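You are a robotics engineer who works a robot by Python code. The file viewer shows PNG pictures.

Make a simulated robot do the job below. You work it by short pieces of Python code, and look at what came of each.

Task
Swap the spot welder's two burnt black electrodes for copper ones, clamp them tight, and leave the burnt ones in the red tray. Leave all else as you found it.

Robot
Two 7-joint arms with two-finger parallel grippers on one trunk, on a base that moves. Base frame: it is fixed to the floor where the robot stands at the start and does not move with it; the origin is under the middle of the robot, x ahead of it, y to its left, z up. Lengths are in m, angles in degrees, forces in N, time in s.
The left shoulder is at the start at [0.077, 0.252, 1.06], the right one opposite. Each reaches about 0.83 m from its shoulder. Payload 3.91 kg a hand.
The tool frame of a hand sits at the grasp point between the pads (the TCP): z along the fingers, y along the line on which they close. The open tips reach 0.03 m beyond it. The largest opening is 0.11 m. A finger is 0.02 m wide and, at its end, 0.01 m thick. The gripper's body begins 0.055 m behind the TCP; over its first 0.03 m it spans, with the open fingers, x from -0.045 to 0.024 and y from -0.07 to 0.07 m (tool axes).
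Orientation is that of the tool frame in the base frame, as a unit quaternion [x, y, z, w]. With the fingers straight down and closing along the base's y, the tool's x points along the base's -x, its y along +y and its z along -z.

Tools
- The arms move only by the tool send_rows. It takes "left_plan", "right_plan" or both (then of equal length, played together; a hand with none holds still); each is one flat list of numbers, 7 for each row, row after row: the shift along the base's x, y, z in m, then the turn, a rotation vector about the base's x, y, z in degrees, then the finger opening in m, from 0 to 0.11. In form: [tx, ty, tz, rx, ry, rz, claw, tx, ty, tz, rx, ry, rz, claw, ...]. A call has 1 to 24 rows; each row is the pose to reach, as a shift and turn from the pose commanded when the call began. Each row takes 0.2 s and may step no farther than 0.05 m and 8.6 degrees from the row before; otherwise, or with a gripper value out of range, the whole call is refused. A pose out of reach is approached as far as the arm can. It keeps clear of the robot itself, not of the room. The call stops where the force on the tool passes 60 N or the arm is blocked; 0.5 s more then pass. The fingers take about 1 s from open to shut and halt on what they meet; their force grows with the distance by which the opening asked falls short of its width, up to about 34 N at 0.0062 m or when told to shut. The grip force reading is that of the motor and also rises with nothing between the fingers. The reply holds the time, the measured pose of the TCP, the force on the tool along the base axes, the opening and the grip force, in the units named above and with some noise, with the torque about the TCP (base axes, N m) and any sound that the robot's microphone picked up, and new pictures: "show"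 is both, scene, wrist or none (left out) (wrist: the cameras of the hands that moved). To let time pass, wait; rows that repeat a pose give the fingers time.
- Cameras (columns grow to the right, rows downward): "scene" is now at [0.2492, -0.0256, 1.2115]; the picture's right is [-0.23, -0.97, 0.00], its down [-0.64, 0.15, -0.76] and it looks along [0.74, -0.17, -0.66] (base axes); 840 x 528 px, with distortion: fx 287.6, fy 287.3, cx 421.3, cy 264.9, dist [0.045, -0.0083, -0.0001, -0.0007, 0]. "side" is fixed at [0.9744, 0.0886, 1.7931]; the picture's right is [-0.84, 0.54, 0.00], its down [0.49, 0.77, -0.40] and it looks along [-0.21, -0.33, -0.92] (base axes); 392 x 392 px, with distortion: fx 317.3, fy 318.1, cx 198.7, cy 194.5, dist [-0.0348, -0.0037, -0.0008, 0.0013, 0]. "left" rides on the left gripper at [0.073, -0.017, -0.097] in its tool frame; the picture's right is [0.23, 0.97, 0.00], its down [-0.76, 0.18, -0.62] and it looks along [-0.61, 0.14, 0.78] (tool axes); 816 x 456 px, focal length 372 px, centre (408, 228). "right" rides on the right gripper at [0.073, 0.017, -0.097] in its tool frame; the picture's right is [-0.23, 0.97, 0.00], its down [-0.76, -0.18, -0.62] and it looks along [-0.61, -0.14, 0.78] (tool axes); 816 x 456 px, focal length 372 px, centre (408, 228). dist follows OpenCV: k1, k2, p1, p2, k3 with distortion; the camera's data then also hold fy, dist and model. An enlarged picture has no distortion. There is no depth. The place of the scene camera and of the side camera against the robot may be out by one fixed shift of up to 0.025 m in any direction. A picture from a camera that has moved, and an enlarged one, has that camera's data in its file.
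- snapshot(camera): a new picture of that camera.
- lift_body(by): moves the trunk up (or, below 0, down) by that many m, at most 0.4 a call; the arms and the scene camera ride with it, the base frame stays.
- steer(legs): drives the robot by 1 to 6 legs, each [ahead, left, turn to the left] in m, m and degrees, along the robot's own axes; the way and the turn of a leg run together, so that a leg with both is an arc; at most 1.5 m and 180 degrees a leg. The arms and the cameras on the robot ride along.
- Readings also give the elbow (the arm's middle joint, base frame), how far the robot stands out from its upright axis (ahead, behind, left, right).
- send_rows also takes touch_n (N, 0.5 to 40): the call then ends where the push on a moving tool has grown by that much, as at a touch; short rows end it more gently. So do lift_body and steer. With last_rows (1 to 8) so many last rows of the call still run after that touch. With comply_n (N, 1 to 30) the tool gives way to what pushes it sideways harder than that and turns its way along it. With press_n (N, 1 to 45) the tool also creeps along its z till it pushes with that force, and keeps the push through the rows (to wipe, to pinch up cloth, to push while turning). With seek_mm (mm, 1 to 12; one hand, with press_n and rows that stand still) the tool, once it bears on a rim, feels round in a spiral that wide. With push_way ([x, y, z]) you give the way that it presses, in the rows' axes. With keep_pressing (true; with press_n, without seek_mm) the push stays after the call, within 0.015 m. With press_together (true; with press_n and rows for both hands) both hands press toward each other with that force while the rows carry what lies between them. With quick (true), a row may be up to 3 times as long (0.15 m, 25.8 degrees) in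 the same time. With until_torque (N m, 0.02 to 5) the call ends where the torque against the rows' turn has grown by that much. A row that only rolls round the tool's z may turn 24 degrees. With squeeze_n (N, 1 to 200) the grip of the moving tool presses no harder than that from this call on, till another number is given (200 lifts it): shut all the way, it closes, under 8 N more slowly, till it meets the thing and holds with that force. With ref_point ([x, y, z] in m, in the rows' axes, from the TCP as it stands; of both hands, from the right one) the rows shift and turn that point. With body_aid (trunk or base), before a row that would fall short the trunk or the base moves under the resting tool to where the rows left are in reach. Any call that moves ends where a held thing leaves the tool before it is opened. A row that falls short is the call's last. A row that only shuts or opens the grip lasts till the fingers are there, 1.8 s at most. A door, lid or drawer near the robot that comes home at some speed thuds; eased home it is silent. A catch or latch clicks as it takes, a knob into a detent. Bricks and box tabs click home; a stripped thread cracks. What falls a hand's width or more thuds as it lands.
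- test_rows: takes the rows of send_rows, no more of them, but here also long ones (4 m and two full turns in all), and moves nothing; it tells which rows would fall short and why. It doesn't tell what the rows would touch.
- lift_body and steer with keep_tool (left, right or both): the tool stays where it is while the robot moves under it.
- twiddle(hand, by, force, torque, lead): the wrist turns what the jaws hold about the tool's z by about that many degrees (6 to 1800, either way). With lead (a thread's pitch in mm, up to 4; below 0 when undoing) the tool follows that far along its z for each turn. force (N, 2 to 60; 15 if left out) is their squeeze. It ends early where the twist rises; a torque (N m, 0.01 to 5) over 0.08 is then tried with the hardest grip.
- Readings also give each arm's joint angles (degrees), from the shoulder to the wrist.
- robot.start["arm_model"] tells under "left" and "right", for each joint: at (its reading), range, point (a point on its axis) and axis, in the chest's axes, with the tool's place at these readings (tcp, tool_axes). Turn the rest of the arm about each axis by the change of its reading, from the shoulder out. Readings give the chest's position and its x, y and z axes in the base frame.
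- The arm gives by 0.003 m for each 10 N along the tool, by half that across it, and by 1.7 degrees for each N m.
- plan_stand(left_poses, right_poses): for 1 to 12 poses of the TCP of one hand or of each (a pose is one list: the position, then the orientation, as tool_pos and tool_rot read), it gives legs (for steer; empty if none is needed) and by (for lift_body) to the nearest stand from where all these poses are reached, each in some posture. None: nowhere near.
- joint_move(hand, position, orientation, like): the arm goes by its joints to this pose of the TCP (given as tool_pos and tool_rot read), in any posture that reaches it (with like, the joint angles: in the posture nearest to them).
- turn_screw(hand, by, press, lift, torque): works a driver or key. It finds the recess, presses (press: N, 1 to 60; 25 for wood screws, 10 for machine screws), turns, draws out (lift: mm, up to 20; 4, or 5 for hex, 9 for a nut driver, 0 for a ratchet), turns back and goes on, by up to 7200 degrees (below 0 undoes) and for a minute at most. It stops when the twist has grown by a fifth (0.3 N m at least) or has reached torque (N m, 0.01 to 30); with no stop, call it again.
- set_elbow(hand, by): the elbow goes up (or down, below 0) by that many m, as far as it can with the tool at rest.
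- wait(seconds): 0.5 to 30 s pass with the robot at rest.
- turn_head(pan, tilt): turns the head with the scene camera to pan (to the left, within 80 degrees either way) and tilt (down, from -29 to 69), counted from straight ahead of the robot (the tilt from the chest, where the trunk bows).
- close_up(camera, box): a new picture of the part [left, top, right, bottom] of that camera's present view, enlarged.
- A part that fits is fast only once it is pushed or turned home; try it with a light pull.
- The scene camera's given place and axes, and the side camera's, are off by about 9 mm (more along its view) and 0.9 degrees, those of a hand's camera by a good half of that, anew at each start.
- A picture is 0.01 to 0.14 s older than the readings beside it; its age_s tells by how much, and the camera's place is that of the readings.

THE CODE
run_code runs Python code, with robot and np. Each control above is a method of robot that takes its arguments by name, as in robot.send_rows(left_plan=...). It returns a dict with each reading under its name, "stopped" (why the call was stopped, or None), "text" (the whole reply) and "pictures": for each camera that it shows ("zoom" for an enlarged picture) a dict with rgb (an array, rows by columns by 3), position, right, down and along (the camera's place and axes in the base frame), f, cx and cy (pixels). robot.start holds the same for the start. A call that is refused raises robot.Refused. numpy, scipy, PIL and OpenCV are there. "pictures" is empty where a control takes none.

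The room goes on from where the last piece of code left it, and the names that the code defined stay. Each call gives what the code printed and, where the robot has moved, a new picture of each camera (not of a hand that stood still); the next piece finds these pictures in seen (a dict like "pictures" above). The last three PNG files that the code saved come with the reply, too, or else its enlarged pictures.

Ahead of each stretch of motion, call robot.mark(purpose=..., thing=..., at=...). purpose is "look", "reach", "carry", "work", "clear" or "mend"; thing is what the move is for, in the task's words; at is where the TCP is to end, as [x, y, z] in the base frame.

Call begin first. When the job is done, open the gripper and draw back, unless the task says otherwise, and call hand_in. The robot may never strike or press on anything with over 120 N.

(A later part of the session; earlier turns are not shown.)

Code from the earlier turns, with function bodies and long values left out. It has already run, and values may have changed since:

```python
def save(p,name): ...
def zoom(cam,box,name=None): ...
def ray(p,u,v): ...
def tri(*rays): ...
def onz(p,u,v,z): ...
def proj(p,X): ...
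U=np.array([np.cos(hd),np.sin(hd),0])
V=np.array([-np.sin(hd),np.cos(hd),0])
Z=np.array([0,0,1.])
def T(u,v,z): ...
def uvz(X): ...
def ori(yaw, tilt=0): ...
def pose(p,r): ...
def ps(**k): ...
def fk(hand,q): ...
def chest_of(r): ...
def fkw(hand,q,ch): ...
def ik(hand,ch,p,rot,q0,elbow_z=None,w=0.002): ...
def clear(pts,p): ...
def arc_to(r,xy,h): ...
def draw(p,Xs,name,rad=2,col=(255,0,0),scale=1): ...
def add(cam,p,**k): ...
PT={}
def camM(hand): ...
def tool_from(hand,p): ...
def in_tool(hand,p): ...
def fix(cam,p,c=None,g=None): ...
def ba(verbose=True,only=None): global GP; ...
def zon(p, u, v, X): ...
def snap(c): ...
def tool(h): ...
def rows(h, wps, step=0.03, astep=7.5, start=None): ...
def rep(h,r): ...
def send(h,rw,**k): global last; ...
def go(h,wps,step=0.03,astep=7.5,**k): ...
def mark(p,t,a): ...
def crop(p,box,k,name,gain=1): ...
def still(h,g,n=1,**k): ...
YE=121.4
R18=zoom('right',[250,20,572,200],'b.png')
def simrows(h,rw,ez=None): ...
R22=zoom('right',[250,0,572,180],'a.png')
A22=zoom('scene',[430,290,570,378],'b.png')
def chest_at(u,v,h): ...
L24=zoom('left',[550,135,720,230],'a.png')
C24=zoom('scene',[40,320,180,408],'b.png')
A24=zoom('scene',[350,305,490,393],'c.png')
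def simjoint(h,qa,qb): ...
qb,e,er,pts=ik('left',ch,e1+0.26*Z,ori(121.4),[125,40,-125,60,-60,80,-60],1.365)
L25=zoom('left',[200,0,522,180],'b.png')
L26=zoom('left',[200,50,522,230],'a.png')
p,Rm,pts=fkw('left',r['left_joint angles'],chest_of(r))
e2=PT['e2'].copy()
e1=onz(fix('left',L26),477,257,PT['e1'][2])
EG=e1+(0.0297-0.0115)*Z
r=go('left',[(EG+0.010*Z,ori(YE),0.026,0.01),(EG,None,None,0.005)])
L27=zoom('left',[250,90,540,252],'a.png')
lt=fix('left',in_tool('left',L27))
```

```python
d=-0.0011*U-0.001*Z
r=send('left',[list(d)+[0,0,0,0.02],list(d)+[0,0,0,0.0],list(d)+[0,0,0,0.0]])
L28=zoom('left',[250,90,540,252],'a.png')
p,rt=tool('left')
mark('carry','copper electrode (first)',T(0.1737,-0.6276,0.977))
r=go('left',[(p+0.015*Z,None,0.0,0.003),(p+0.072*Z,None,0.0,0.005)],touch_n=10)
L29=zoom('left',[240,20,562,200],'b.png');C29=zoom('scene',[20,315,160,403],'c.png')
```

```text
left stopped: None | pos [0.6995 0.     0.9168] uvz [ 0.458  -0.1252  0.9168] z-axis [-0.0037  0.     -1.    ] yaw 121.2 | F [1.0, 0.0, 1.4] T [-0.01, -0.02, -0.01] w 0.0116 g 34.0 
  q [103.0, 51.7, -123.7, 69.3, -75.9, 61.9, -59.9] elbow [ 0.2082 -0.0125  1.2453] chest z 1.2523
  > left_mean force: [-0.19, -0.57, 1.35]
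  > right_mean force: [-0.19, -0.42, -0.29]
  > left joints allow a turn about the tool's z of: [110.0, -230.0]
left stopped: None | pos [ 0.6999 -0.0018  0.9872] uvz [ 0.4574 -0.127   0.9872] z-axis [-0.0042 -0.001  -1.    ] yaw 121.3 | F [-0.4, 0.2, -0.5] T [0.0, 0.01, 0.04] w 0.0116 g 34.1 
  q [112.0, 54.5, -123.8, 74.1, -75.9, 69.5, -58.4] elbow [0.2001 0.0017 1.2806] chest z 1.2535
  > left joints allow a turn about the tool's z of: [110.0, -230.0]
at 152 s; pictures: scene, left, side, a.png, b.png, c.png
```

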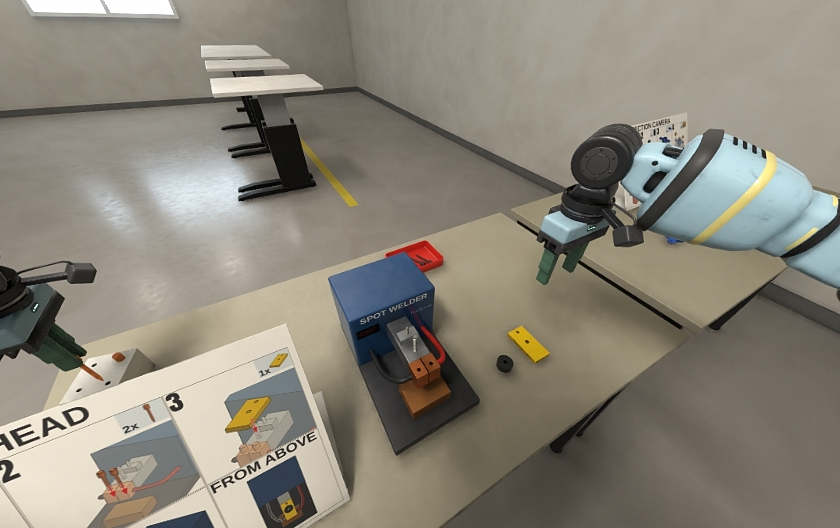

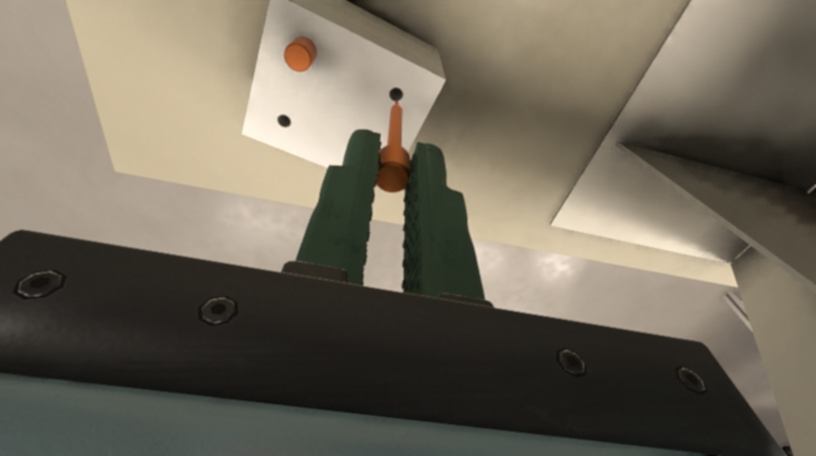

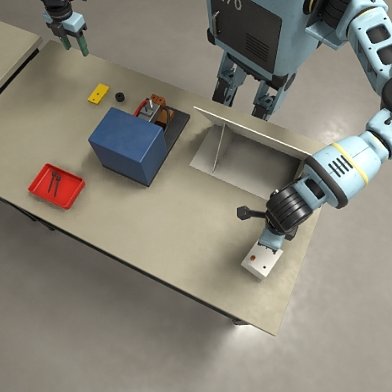

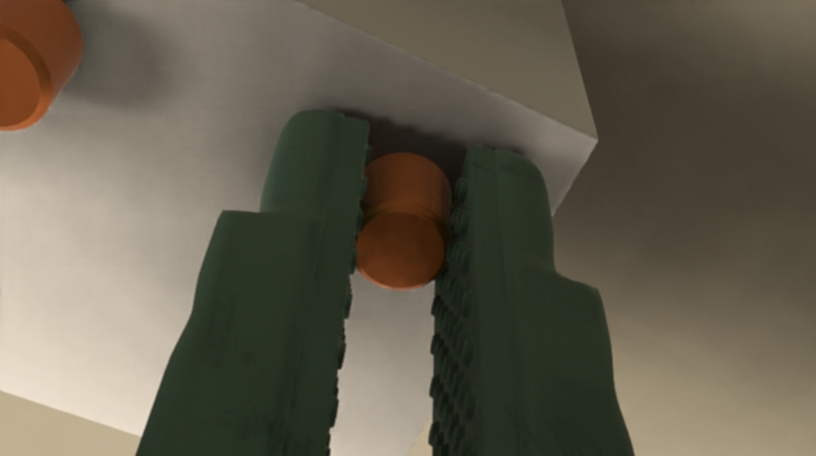

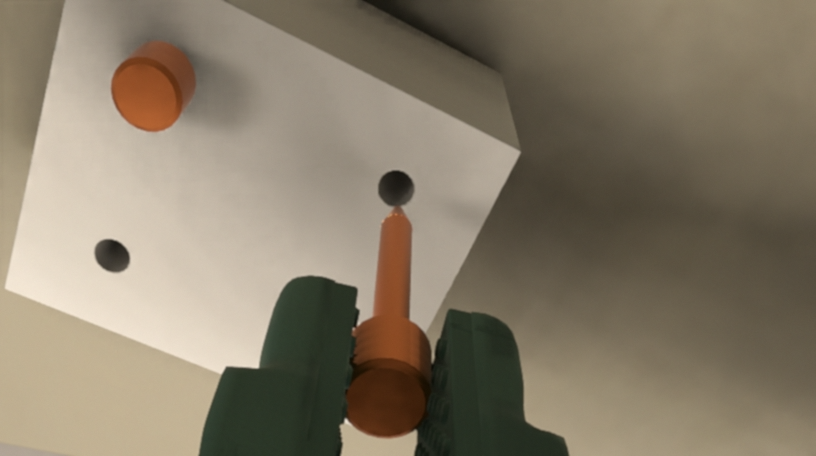

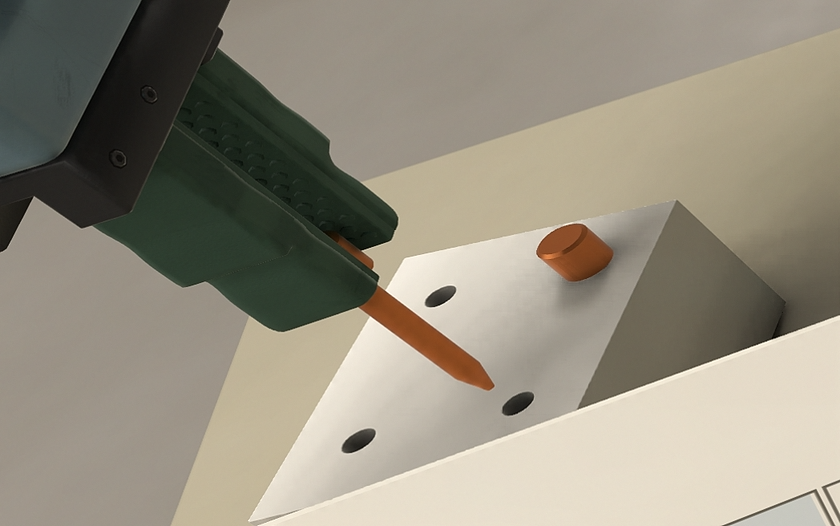

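```python
tip,e=tri(ray(fix('scene',C29),492,387),ray(fix('left',L29),398,209));p,rt=tool('left');TIP=rt.inv().apply(tip-p);print('tip in tool',TIP,e)
hh,e=tri(ray(fix('scene',C29),518,404),ray(fix('left',L29),396,188));print(uvz(hh),e)
hR=PT['hR'].copy();hL=PT['hL'].copy()
tgt=hR+0.012*Z-ori(YE).apply(TIP)
wp=[(T(0.445,-0.15,1.14),ori(YE),0.0),(T(0.385,-0.30,1.2),None,None),(T(0.305,-0.48,1.2),None,None),(T(0.20,-0.60,1.15),None,None),(tgt+0.05*Z,None,None,0.035),(tgt,None,None,0.017)]
rw=rows('left',wp,step=0.045);print(len(rw))
print(robot.test_rows(left_plan=[float(x) for a in rw for x in a])['text'])
simrows('left',rw)
```

```text
tip in tool [-0.0002  0.0001  0.0917] [0.00028967410448584144, 0.00028967410448574175]
[ 0.4575 -0.1269  0.8842] [0.0003970721493205925, 0.0003970721493204815]
22
every row is in reach
[ 0.4512 -0.1385  1.0636] [ 120.   56. -120.   79.  -76.   79.  -55.] 0.0 wr [ 0.4517 -0.1386  1.2536] elb [0.187  0.0116 1.3053] clr [0.2352 0.2036 0.1957]
[ 0.445 -0.15   1.14 ] [ 127.   55. -118.   79.  -74.   88.  -54.] 0.0 wr [ 0.4451 -0.15    1.33  ] elb [0.181  0.0098 1.3334] clr [0.2626 0.2484 0.1978]
[ 0.415 -0.225  1.17 ] [ 129.   50. -115.   86.  -72.   90.  -42.] 0.0 wr [ 0.4151 -0.225   1.36  ] elb [ 0.1901 -0.0137  1.3528] clr [0.2755 0.2708 0.1831]
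[ 0.385 -0.3    1.2  ] [ 131.   43. -113.   89.  -68.   90.  -32.] 0.0 wr [ 0.3851 -0.3     1.39  ] elb [ 0.2009 -0.0526  1.3771] clr [0.2902 0.2963 0.1769]
[ 0.353 -0.372  1.2  ] [ 129.   35. -109.   91.  -66.   89.  -22.] 0.0 wr [ 0.3531 -0.372   1.39  ] elb [ 0.2141 -0.0964  1.3839] clr [0.2904 0.3014 0.1554]
[ 0.321 -0.444  1.2  ] [ 129.   25. -107.   89.  -64.   87.  -14.] 0.0 wr [ 0.3211 -0.444   1.39  ] elb [ 0.2205 -0.1522  1.3931] clr [0.2939 0.308  0.1372]
[ 0.2787 -0.51    1.1875] [ 128.   16. -106.   88.  -63.   84.   -6.] 0.0 wr [ 0.2788 -0.51    1.3775] elb [ 0.2196 -0.2076  1.3956] clr [0.2953 0.2977 0.1269]
[ 0.2263 -0.57    1.1625] [ 125.    6. -104.   87.  -64.   81.    3.] 0.0 wr [ 0.2263 -0.57    1.3525] elb [ 0.2138 -0.2634  1.3863] clr [0.2908 0.282  0.1505]
[ 0.1869 -0.6139  1.1245] [ 120.   -2. -102.   85.  -68.   80.    9.] 0.0 wr [ 0.187  -0.6139  1.3145] elb [ 0.2089 -0.3092  1.3589] clr [0.2724 0.2578 0.1855]
[ 0.1739 -0.6277  1.0824] [ 117.   -5. -105.   85.  -71.   76.   12.] 0.0 wr [ 0.1739 -0.6278  1.2724] elb [ 0.2068 -0.3281  1.3387] clr [0.2565 0.2314 0.1959]
[ 0.1739 -0.6277  1.049 ] [ 114.   -5. -108.   85.  -74.   73.   12.] 0.0 wr [ 0.1739 -0.6278  1.239 ] elb [ 0.2095 -0.3323  1.321 ] clr [0.2401 0.2069 0.1917]
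[ 0.1739 -0.6277  1.049 ] [ 114.   -5. -108.   85.  -74.   73.   12.] 0.0 wr [ 0.1739 -0.6278  1.239 ] elb [ 0.2095 -0.3323  1.321 ] clr [0.2401 0.2069 0.1917]
at 152 s; pictures: scene, side
```

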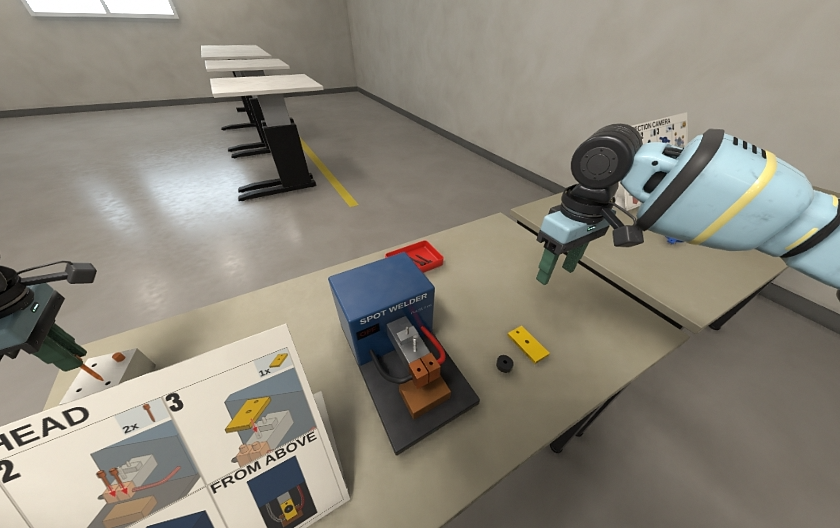

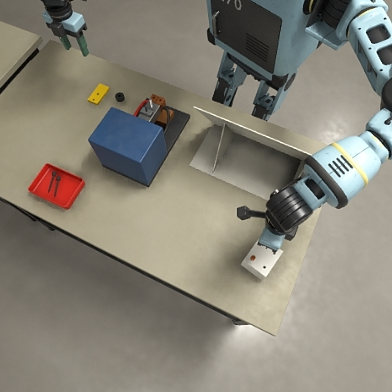

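```python
r=send('left',rw)
L30=zoom('left',[280,30,512,160],'a.png');A30=zoom('scene',[350,305,490,393],'b.png');B30=zoom('side',[122,70,187,135],'c.png')
p,rt=tool('left');tp=p+rt.apply(TIP);print(uvz(tp),proj(fix('left',L30),tp),proj(fix('left',L30),hR),proj(fix('left',L30),hL),proj(fix('scene',A30),tp))
```

```text
left stopped: None | pos [ 0.7186 -0.5737  1.0488] uvz [ 0.1746 -0.6244  1.0488] z-axis [ 0.0032  0.0018 -1.    ] yaw 121.3 | F [0.4, -0.3, -0.6] T [-0.01, -0.02, 0.0] w 0.0116 g 34.6 
  q [120.6, -7.5, -115.1, 85.5, -65.4, 65.8, 9.8] elbow [ 0.1964 -0.3385  1.3507] chest z 1.253
  > left joints allow a turn about the tool's z of: [180.0, -90.0]
[ 0.1748 -0.6242  0.9571] [411.9478 256.3999] [425.4415 208.7856] [392.714 358.865] [476.2513 330.7319]
at 157 s; pictures: scene, left, side, a.png, b.png, c.png
```

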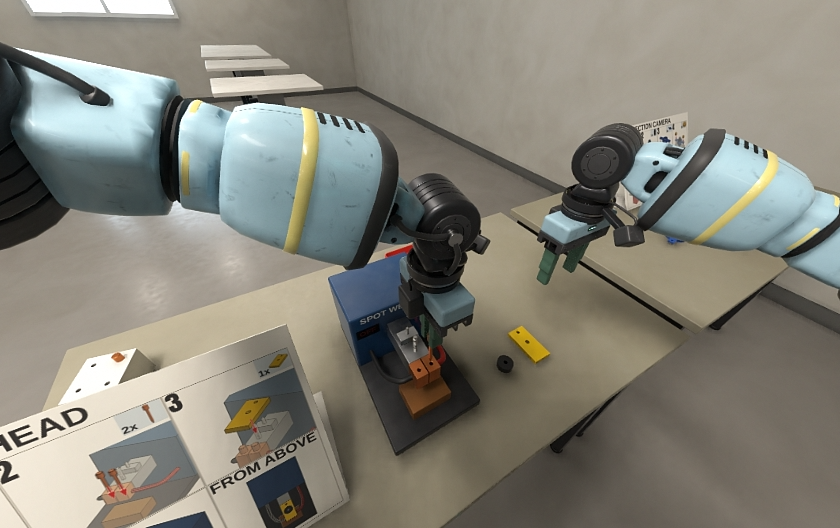

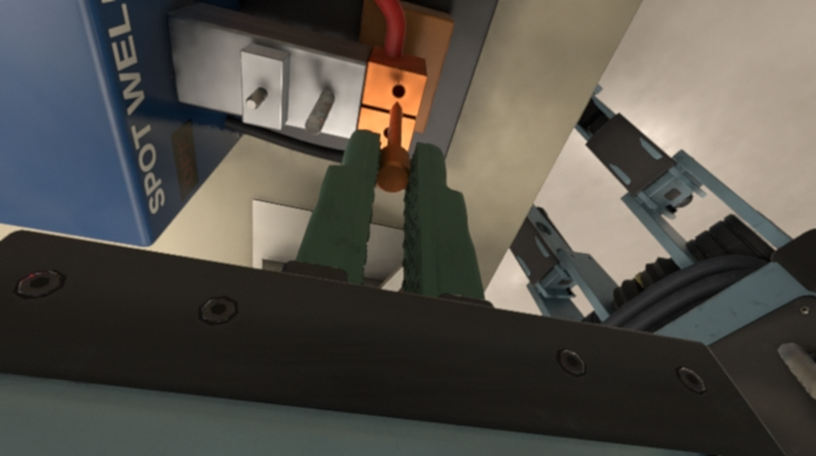

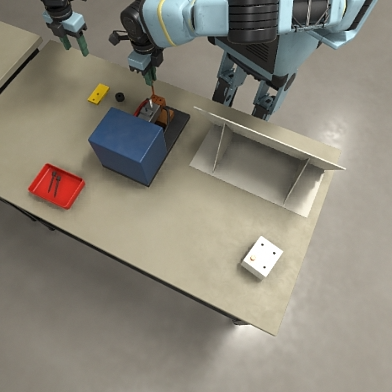

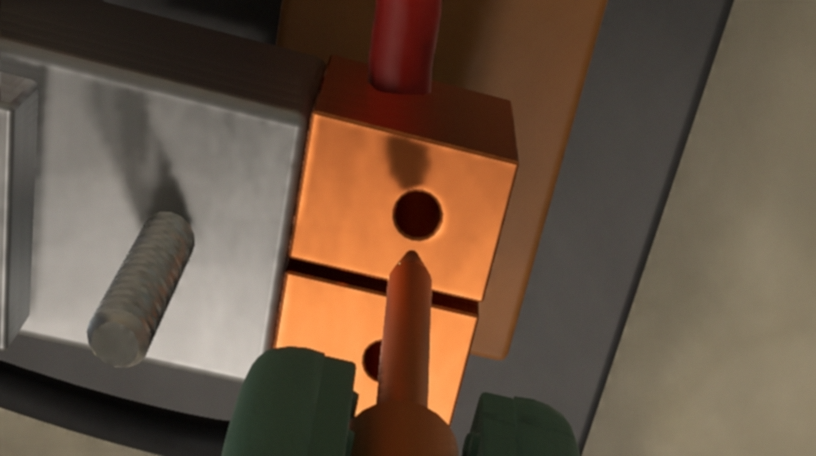

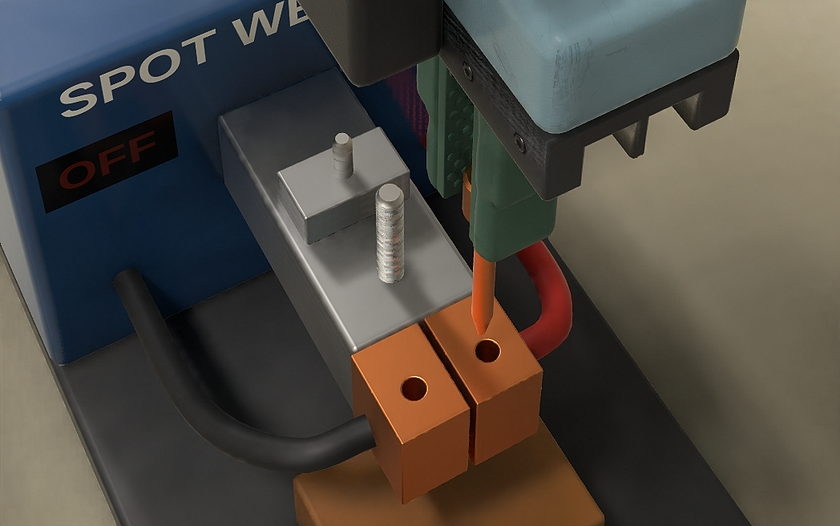

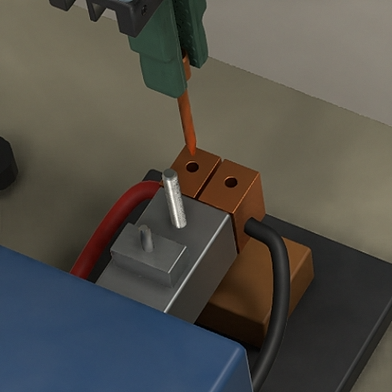

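```python
def rel(*views):
    a=tri(*[ray(fix(c,p),*t) for c,p,t,h in views]);b=tri(*[ray(fix(c,p),*h) for c,p,t,h in views]);d=b[0]-a[0]
    print('to target uvz',np.array([d@U,d@V,d[2]]),np.round(a[1],4),np.round(b[1],4));return d
d=rel(('left',L30,(412,256),(417,214.5)),('scene',A30,(481.5,331),(487.5,350)),('side',B30,(193,153),(192.5,166)))
p,rt=tool('left');t=p+d+rt.apply(TIP)-ori(YE).apply(TIP)
r=go('left',[(t+0.007*Z,ori(YE),0.0,0.01),(t+0.002*Z,None,None,0.003)],touch_n=4)
L31=zoom('left',[280,30,512,160],'a.png');A31=zoom('scene',[350,305,490,393],'b.png');B31=zoom('side',[122,70,187,135],'c.png')
```

```text
to target uvz [-0.0001 -0.0022 -0.0117] [0.0008 0.0007 0.0003] [0.0008 0.0008 0.0003]
left stopped: None | pos [ 0.7204 -0.5763  1.0394] uvz [ 0.1748 -0.6276  1.0394] z-axis [ 0.0011  0.0001 -1.    ] yaw 121.8 | F [0.2, -0.5, -0.3] T [-0.02, 0.02, -0.03] w 0.0116 g 33.7 
  q [119.5, -8.3, -115.7, 84.6, -65.9, 65.2, 10.3] elbow [ 0.1971 -0.3451  1.3469] chest z 1.253
  > left joints allow a turn about the tool's z of: [180.0, -90.0]
at 158 s; pictures: scene, left, side, a.png, b.png, c.png
```

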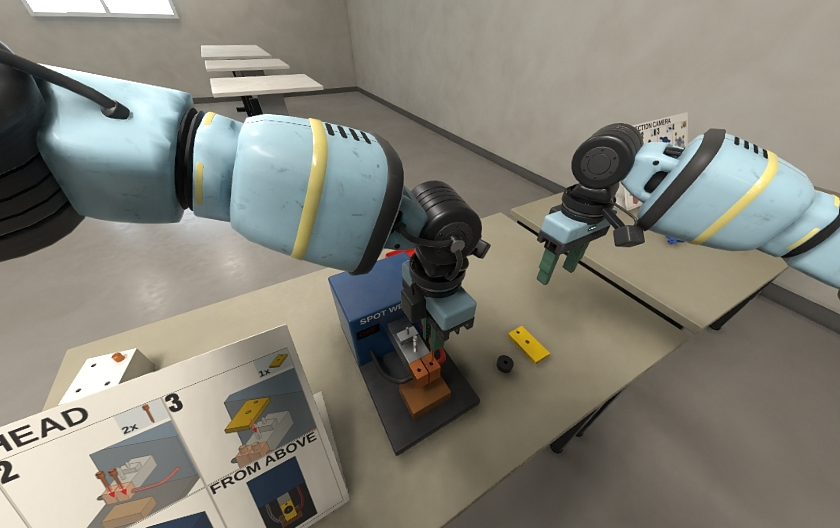

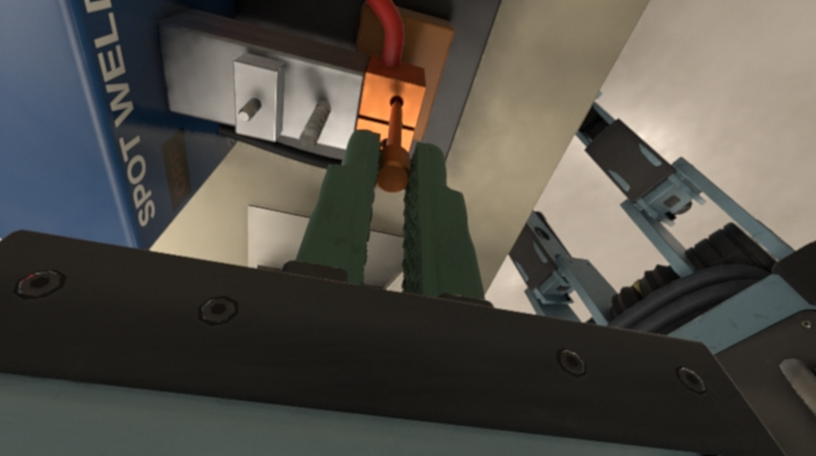

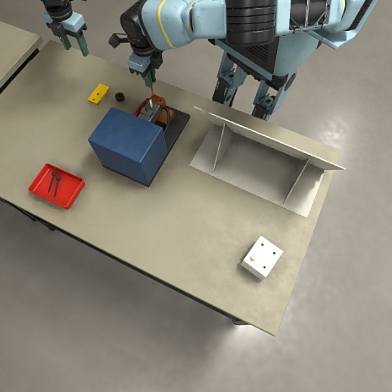

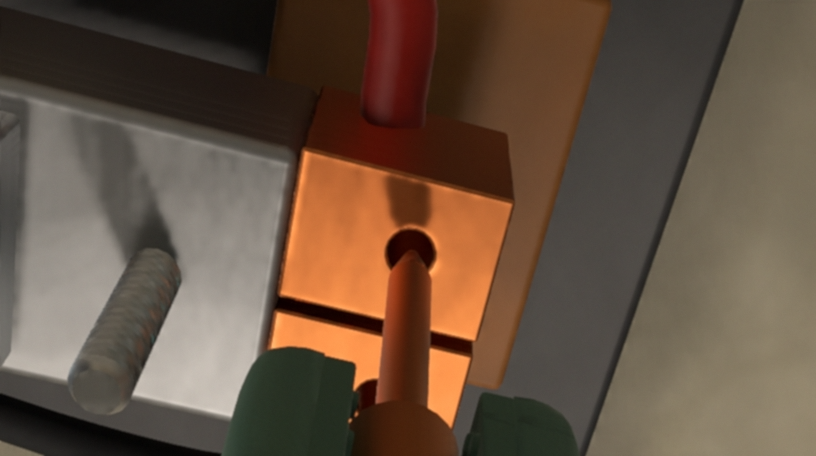

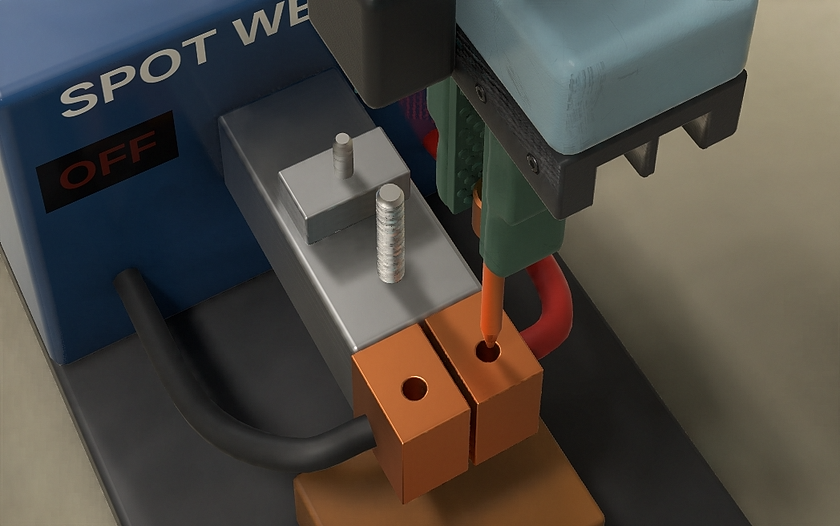

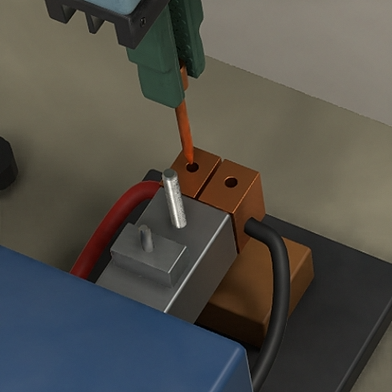

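```python
d=rel(('left',L31,(412,256),(411,253)),('scene',A31,(490.5,346),(487.5,351)),('side',B31,(189.5,163),(192.5,166)))
p,rt=tool('left');o=np.array([d[0],d[1],0])
r=go('left',[(p+o-0.003*Z,None,0.0,0.004),(p+o-0.018*Z,None,0.0,0.003),(p+o-0.054*Z,None,None,0.004),(p+o-0.068*Z,None,None,0.002)],touch_n=6)
L32=zoom('left',[250,90,540,252],'a.png');A32=zoom('scene',[350,305,490,393],'b.png');B32=zoom('side',[122,70,187,135],'c.png')
```

```text
to target uvz [-0.0001  0.0009 -0.0023] [0.0008 0.0009 0.0007] [0.0008 0.0006 0.0004]
left stopped: stopped in row 22 (left hand): the force on the tool changed by as much as was asked; the commanded pose now lies on the row's line, as far along as the tool got | pos [ 0.7192 -0.5758  0.9769] uvz [ 0.174  -0.6266  0.9769] z-axis [ 0.0004  0.0001 -1.    ] yaw 121.8 | F [-1.0, -0.4, 0.0] T [-0.05, 0.0, 0.01] w 0.0116 g 33.8 
  q [113.3, -10.2, -120.3, 82.9, -70.6, 60.4, 11.7] elbow [ 0.1973 -0.3565  1.3117] chest z 1.2534
  > left joints allow a turn about the tool's z of: [180.0, -90.0]
  > stopped in row 22 (left hand): the force on the tool changed by as much as was asked; the commanded pose now lies on the row's line, as far along as the tool got
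at 163 s; pictures: scene, left, side, a.png, b.png, c.png
```

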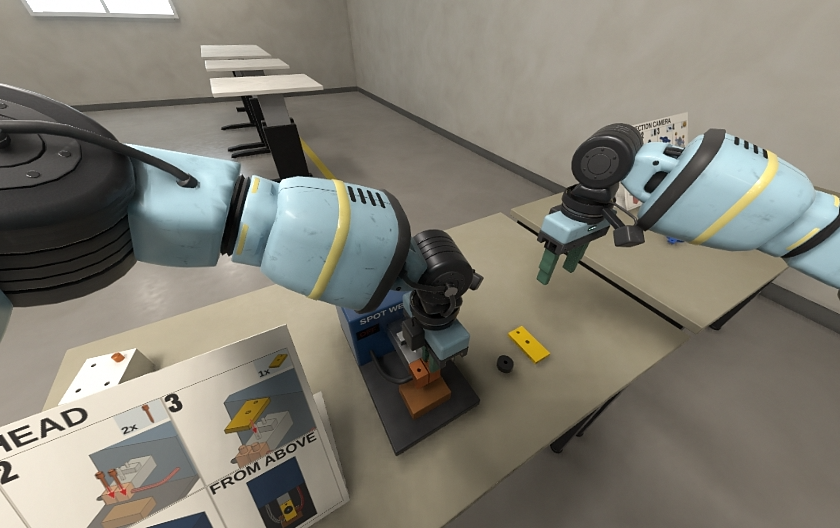

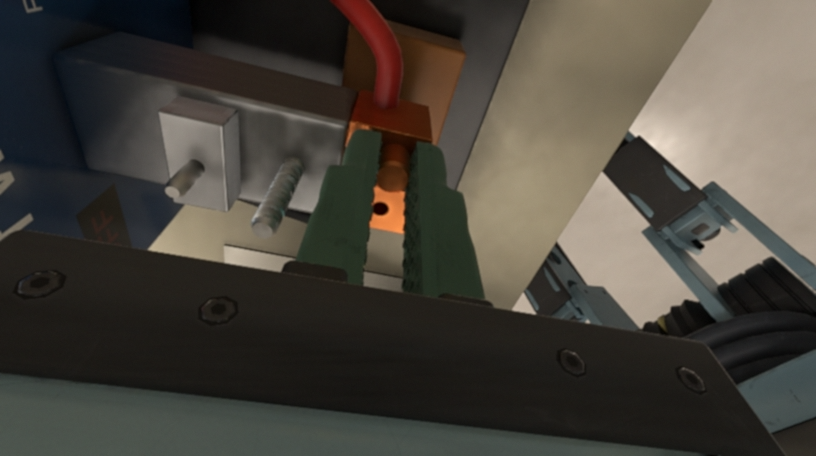

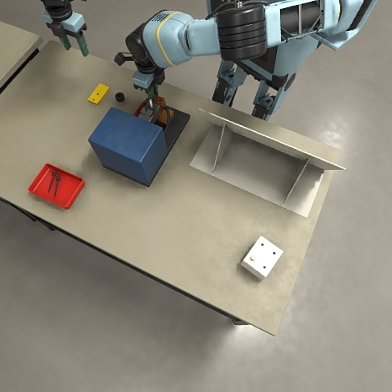

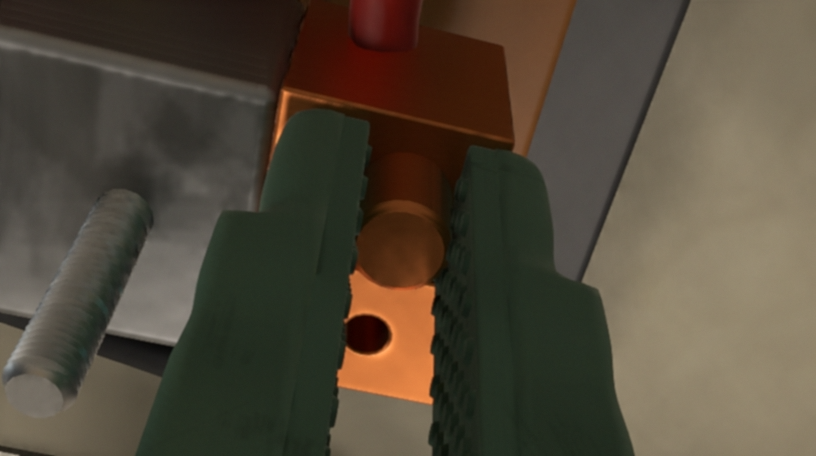

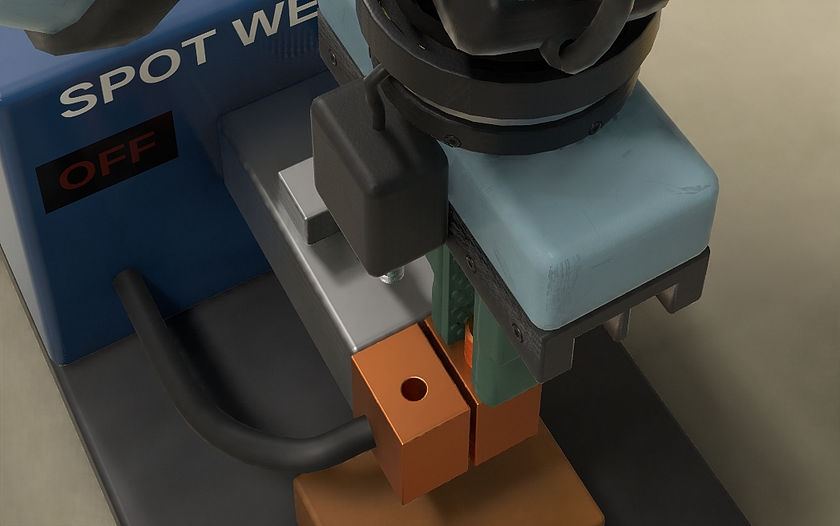

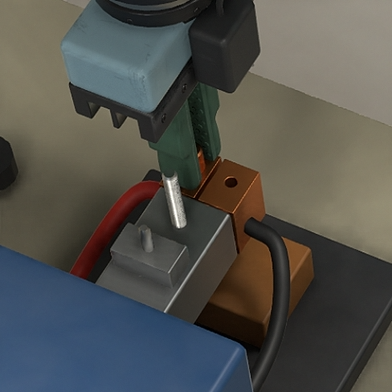

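```python
p,rt=tool('left')
mark('clear','copper electrode (first)',p+0.05*Z)
r=still('left',0.023)
EG=e2+(0.0297-0.0115)*Z
mark('reach','copper electrode (second)',EG)
wp=[(p+0.045*Z,ori(YE),0.023,0.023),(T(0.20,-0.60,1.10),None,None),(T(0.305,-0.49,1.155),None,0.026),(T(0.41,-0.31,1.15),None,None),(T(0.495,-0.16,1.09),None,None),(EG+0.10*Z,None,None,0.04)]
rw=rows('left',wp,step=0.045);print(len(rw))
t=robot.test_rows(left_plan=[float(x) for a in rw for x in a])['text'];print(t)
if 'every row' in t:
    r=send('left',rw)
    p,Rm,pts=fkw('left',r['left_joint angles'],chest_of(r));print(clear(pts,p))
    q,e,er,pts=ik('left',chest_of(r),EG,ori(YE),r['left_joint angles']);print(q,e,clear(pts,EG))
    if clear(pts,EG)[1]>0.11 and r['stopped'] is None:
        r=go('left',[(EG+0.04*Z,ori(YE),0.026,0.03),(EG+0.018*Z,None,None,0.012)])
    L33=zoom('left',[260,50,582,230],'a.png');A33=zoom('scene',[350,305,490,393],'b.png')
    print(proj(fix('left',L33),e2))
```

```text
left stopped: None | pos [ 0.7192 -0.5757  0.9769] uvz [ 0.174  -0.6265  0.9769] z-axis [ 0.0003  0.0002 -1.    ] yaw 121.8 | F [-0.4, -0.5, 0.0] T [0.02, 0.0, -0.01] w 0.0229 g 0.1 
  q [113.3, -10.2, -120.3, 82.9, -70.6, 60.4, 11.7] elbow [ 0.2002 -0.3549  1.3085] chest z 1.2535
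  > left_mean force: [0.1, -0.17, 0.09]
  > right_mean force: [0.24, 0.17, 0.03]
  > left joints allow a turn about the tool's z of: [180.0, -90.0]
20
every row is in reach
left stopped: None | pos [0.7475 0.0145 1.0155] uvz [ 0.5065 -0.138   1.0155] z-axis [-0.0026 -0.0031 -1.    ] yaw 121.3 | F [-0.5, 0.1, -0.5] T [-0.01, 0.01, -0.02] w 0.0256 g 0.0 
  q [110.2, 45.7, -121.4, 57.3, -70.2, 74.3, -66.5] elbow [ 0.2264 -0.045   1.2798] chest z 1.2534
  > left joints allow a turn about the tool's z of: [100.0, -240.0]
[0.1978 0.1795 0.2506]
[  97.7741   42.0461 -119.9031   49.6704  -69.7457   65.3993  -69.5886] 3.953643430753367e-06 [0.1428 0.1189 0.2511]
left stopped: None | pos [0.7488 0.0169 0.9325] uvz [ 0.5089 -0.1366  0.9325] z-axis [-0.0034 -0.0025 -1.    ] yaw 121.3 | F [0.0, -1.0, -0.2] T [0.02, 0.05, -0.02] w 0.0256 g 0.1 
  q [99.9, 42.9, -120.0, 51.1, -70.0, 67.1, -69.2] elbow [ 0.2307 -0.0603  1.2343] chest z 1.2534
  > left joints allow a turn about the tool's z of: [100.0, -240.0]
[351.9003 267.7988]
at 169 s; pictures: scene, left, side, a.png, b.png
```

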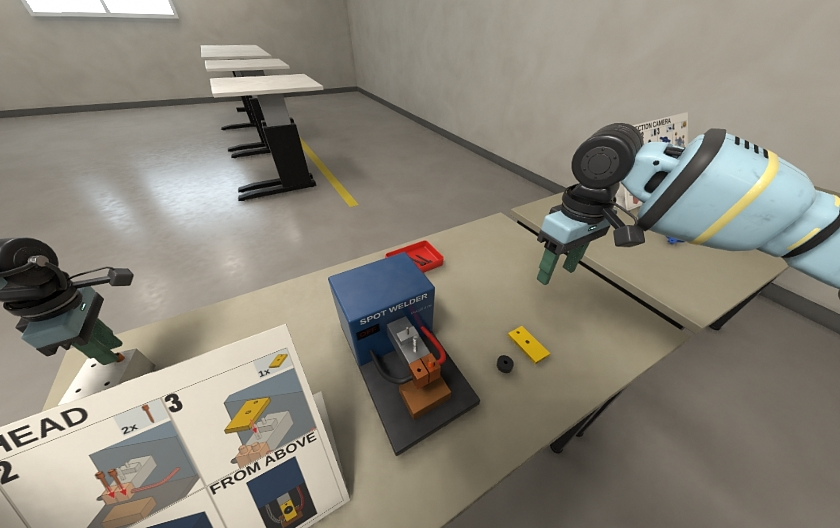

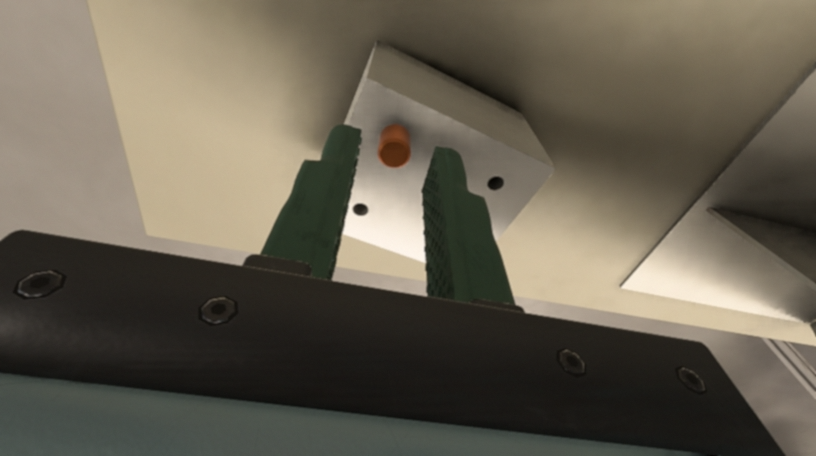

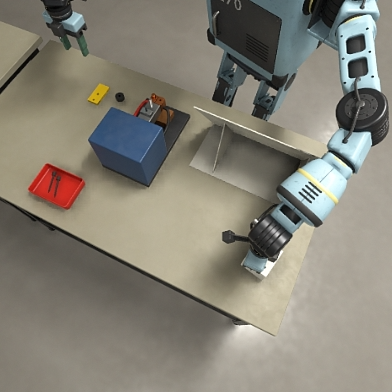

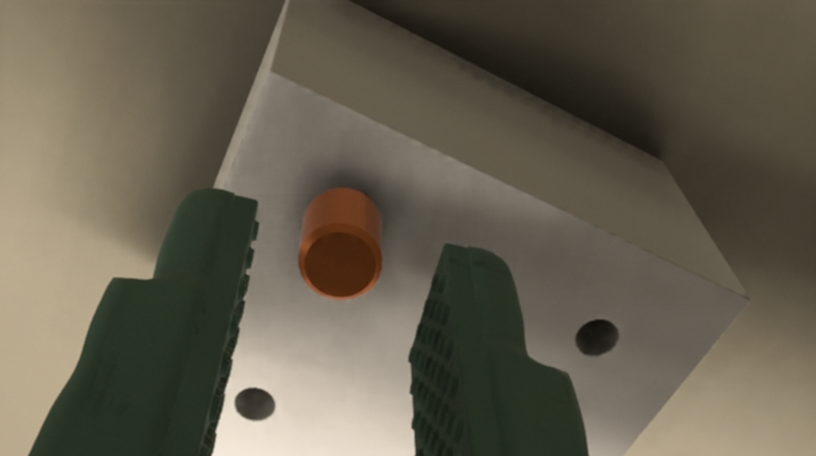

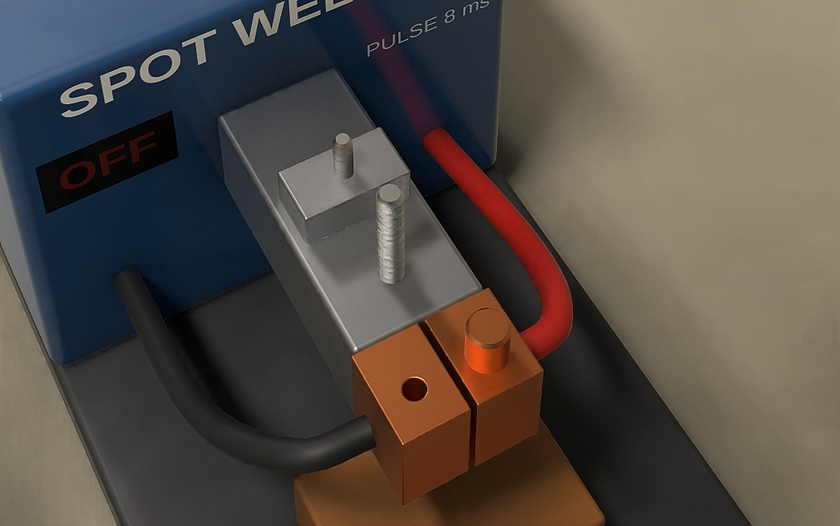

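```python
e=onz(fix('left',L33),340,264,e2[2]);print(uvz(e))
EG=e+(0.0297-0.0112)*Z
r=go('left',[(EG+0.010*Z,ori(YE),0.026,0.01),(EG,None,None,0.005)])
L34=zoom('left',[250,90,540,252],'a.png')
```

```text
[ 0.5086 -0.1367  0.8977]
left stopped: None | pos [0.7472 0.0169 0.9182] uvz [ 0.5075 -0.1358  0.9182] z-axis [ 0.0055  0.0064 -1.    ] yaw 121.3 | F [-0.1, 0.8, 0.3] T [0.01, -0.02, -0.02] w 0.0256 g 0.1 
  q [98.3, 42.6, -119.9, 50.9, -70.5, 65.1, -68.9] elbow [ 0.2305 -0.0604  1.2284] chest z 1.2534
  > left joints allow a turn about the tool's z of: [100.0, -240.0]
at 170 s; pictures: scene, left, side, a.png
```

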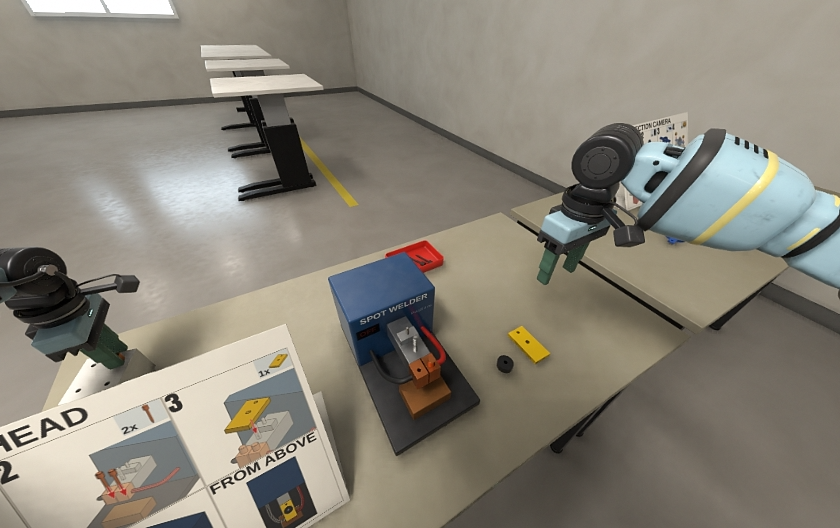

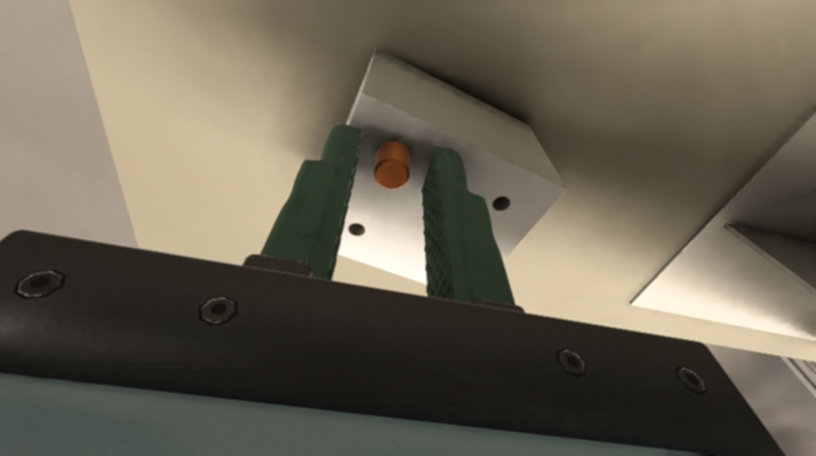

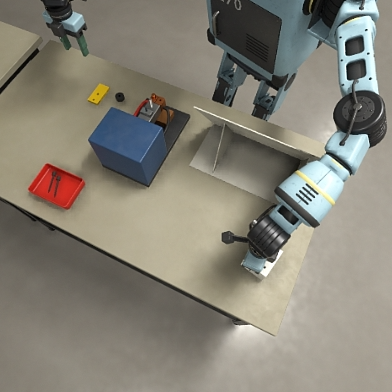

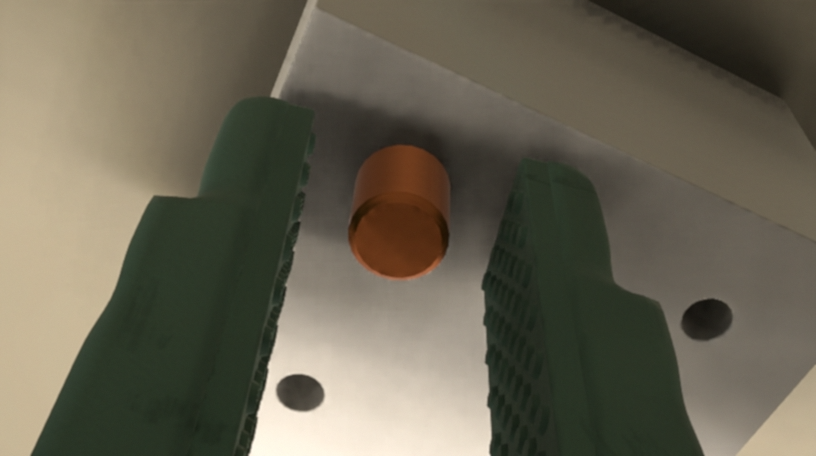

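```python
d=-0.0012*Z
r=send('left',[list(d)+[0,0,0,0.02],list(d)+[0,0,0,0.0],list(d)+[0,0,0,0.0]])
p,rt=tool('left')
mark('carry','copper electrode (second)',T(0.1737,-0.6035,0.977))
r=go('left',[(p+0.015*Z,None,0.0,0.003),(p+0.072*Z,None,0.0,0.005)],touch_n=10)
L35=zoom('left',[240,20,562,200],'b.png');C35=zoom('scene',[20,315,160,403],'c.png')
if r['stopped'] is None and r['left_gripper_width']>0.009:
    tgt=hL+0.012*Z-ori(YE).apply(TIP)
    wp=[(T(0.48,-0.16,1.13),ori(YE),0.0),(T(0.40,-0.30,1.2),None,None),(T(0.305,-0.48,1.2),None,None),(T(0.20,-0.585,1.15),None,None),(tgt+0.05*Z,None,None,0.035),(tgt,None,None,0.017)]
    rw=rows('left',wp,step=0.045);print(len(rw))
    t=robot.test_rows(left_plan=[float(x) for a in rw for x in a])['text'];print(t)
    if 'every row' in t:
        r=send('left',rw)
        L36=zoom('left',[280,10,512,140],'a.png');A36=zoom('scene',[350,305,490,393],'b.png');B36=zoom('side',[122,70,187,135],'c.png')
```

```text
left stopped: None | pos [0.7476 0.0165 0.9185] uvz [ 0.5077 -0.1364  0.9185] z-axis [ 0.0048  0.0075 -1.    ] yaw 121.4 | F [-0.1, -0.7, -0.1] T [-0.01, -0.02, 0.0] w 0.0116 g 34.0 
  q [98.1, 42.5, -119.9, 50.7, -70.5, 65.0, -68.9] elbow [ 0.2304 -0.062   1.2255] chest z 1.2534
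  > left_mean force: [-0.45, 0.04, 0.22]
  > right_mean force: [-0.11, -0.42, -0.16]
  > left joints allow a turn about the tool's z of: [100.0, -240.0]
left stopped: None | pos [0.7469 0.0161 0.9882] uvz [ 0.5069 -0.1364  0.9882] z-axis [ 0.0055  0.0057 -1.    ] yaw 121.3 | F [0.1, -0.7, -0.3] T [-0.03, -0.01, 0.02] w 0.0116 g 33.8 
  q [107.2, 45.4, -121.6, 56.7, -70.7, 70.9, -66.5] elbow [ 0.2244 -0.0431  1.2665] chest z 1.2538
  > left joints allow a turn about the tool's z of: [100.0, -240.0]
22
every row is in reach
left stopped: None | pos [ 0.7082 -0.5571  1.0509] uvz [ 0.1744 -0.6049  1.0509] z-axis [ 0.0028  0.0012 -1.    ] yaw 121.4 | F [0.3, 0.1, 0.9] T [-0.01, 0.01, -0.01] w 0.0116 g 34.3 
  q [122.4, -4.7, -116.3, 90.6, -65.3, 63.8, 11.0] elbow [ 0.2    -0.3231  1.3647] chest z 1.2539
  > left joints allow a turn about the tool's z of: [180.0, -100.0]
at 180 s; pictures: scene, left, side, a.png, b.png, c.png
```

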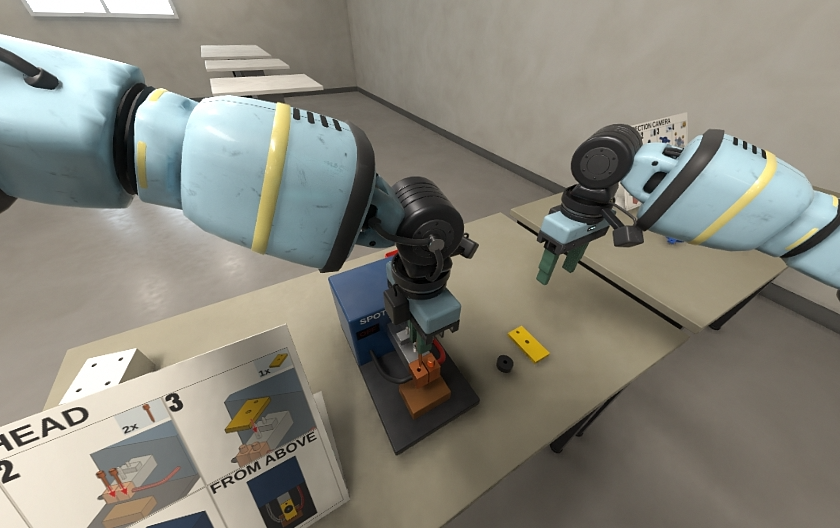

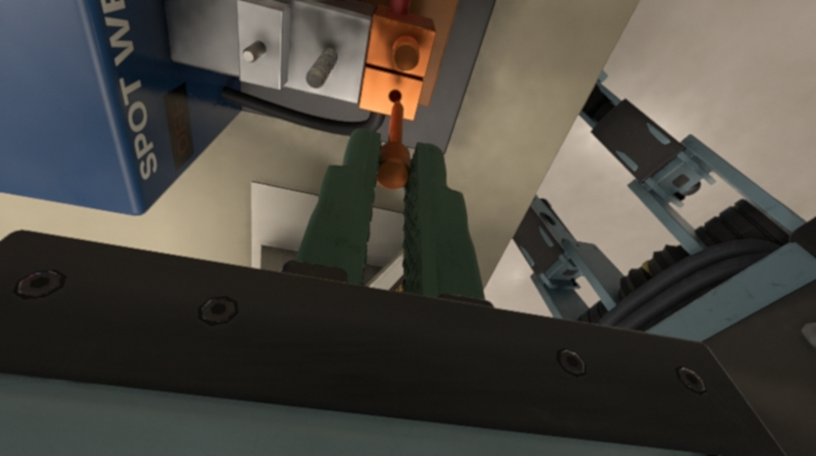

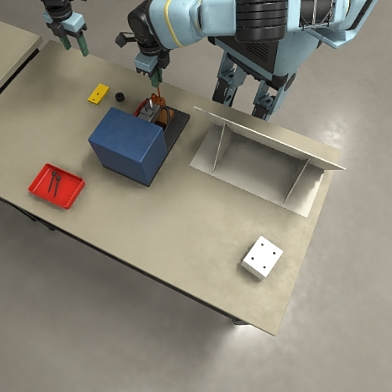

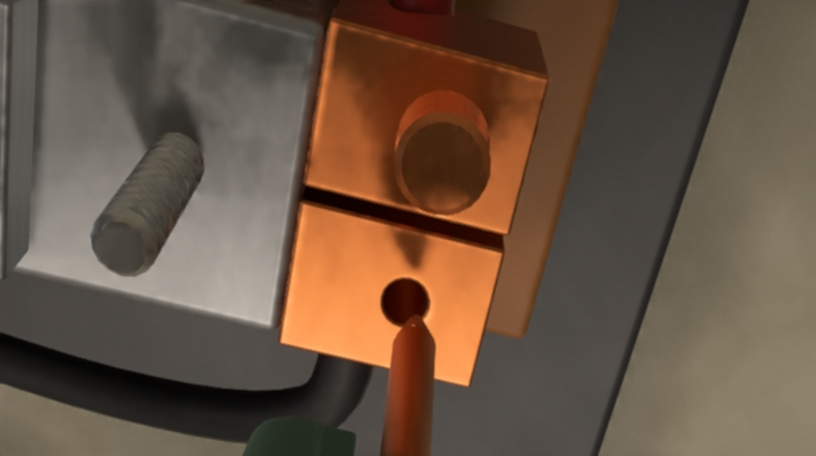

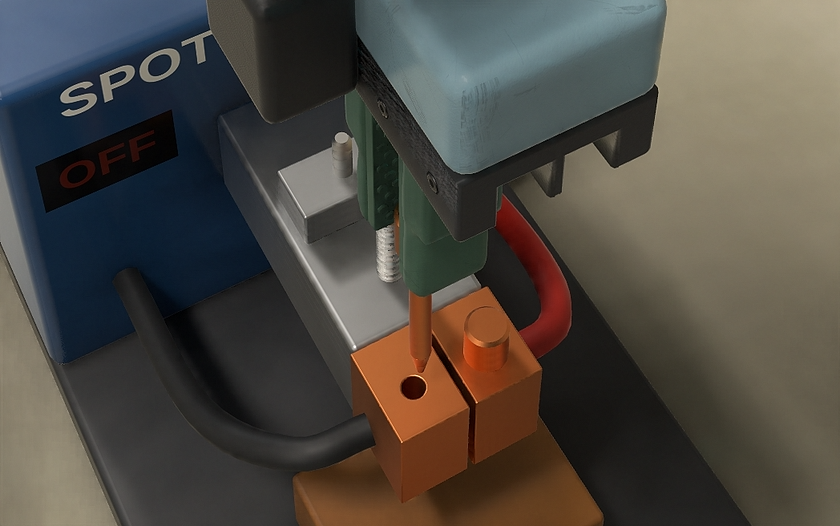

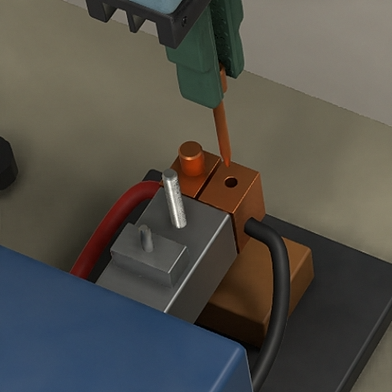

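```python
d=rel(('left',L36,(416,320),(405,301.5)),('scene',A36,(420.5,370),(413.5,387)),('side',B36,(227,165),(231,182)))
p,rt=tool('left');t=p+d
r=go('left',[(t+0.007*Z,None,0.0,0.01),(t+0.002*Z,None,None,0.003)],touch_n=4)
L37=zoom('left',[280,10,512,140],'a.png');A37=zoom('scene',[350,305,490,393],'b.png');B37=zoom('side',[122,70,187,135],'c.png')
```

```text
to target uvz [ 0.0017  0.0015 -0.011 ] [0.0011 0.0009 0.0007] [0.001  0.0007 0.0005]
left stopped: None | pos [ 0.7096 -0.5531  1.0412] uvz [ 0.1777 -0.6022  1.0412] z-axis [ 0.0035 -0.0001 -1.    ] yaw 121.3 | F [0.7, -0.7, 0.1] T [-0.02, 0.02, 0.01] w 0.0116 g 33.9 
  q [121.5, -4.6, -117.1, 90.7, -66.2, 62.9, 11.0] elbow [ 0.2012 -0.3243  1.3597] chest z 1.2539
  > left joints allow a turn about the tool's z of: [180.0, -110.0]
at 181 s; pictures: scene, left, side, a.png, b.png, c.png
```

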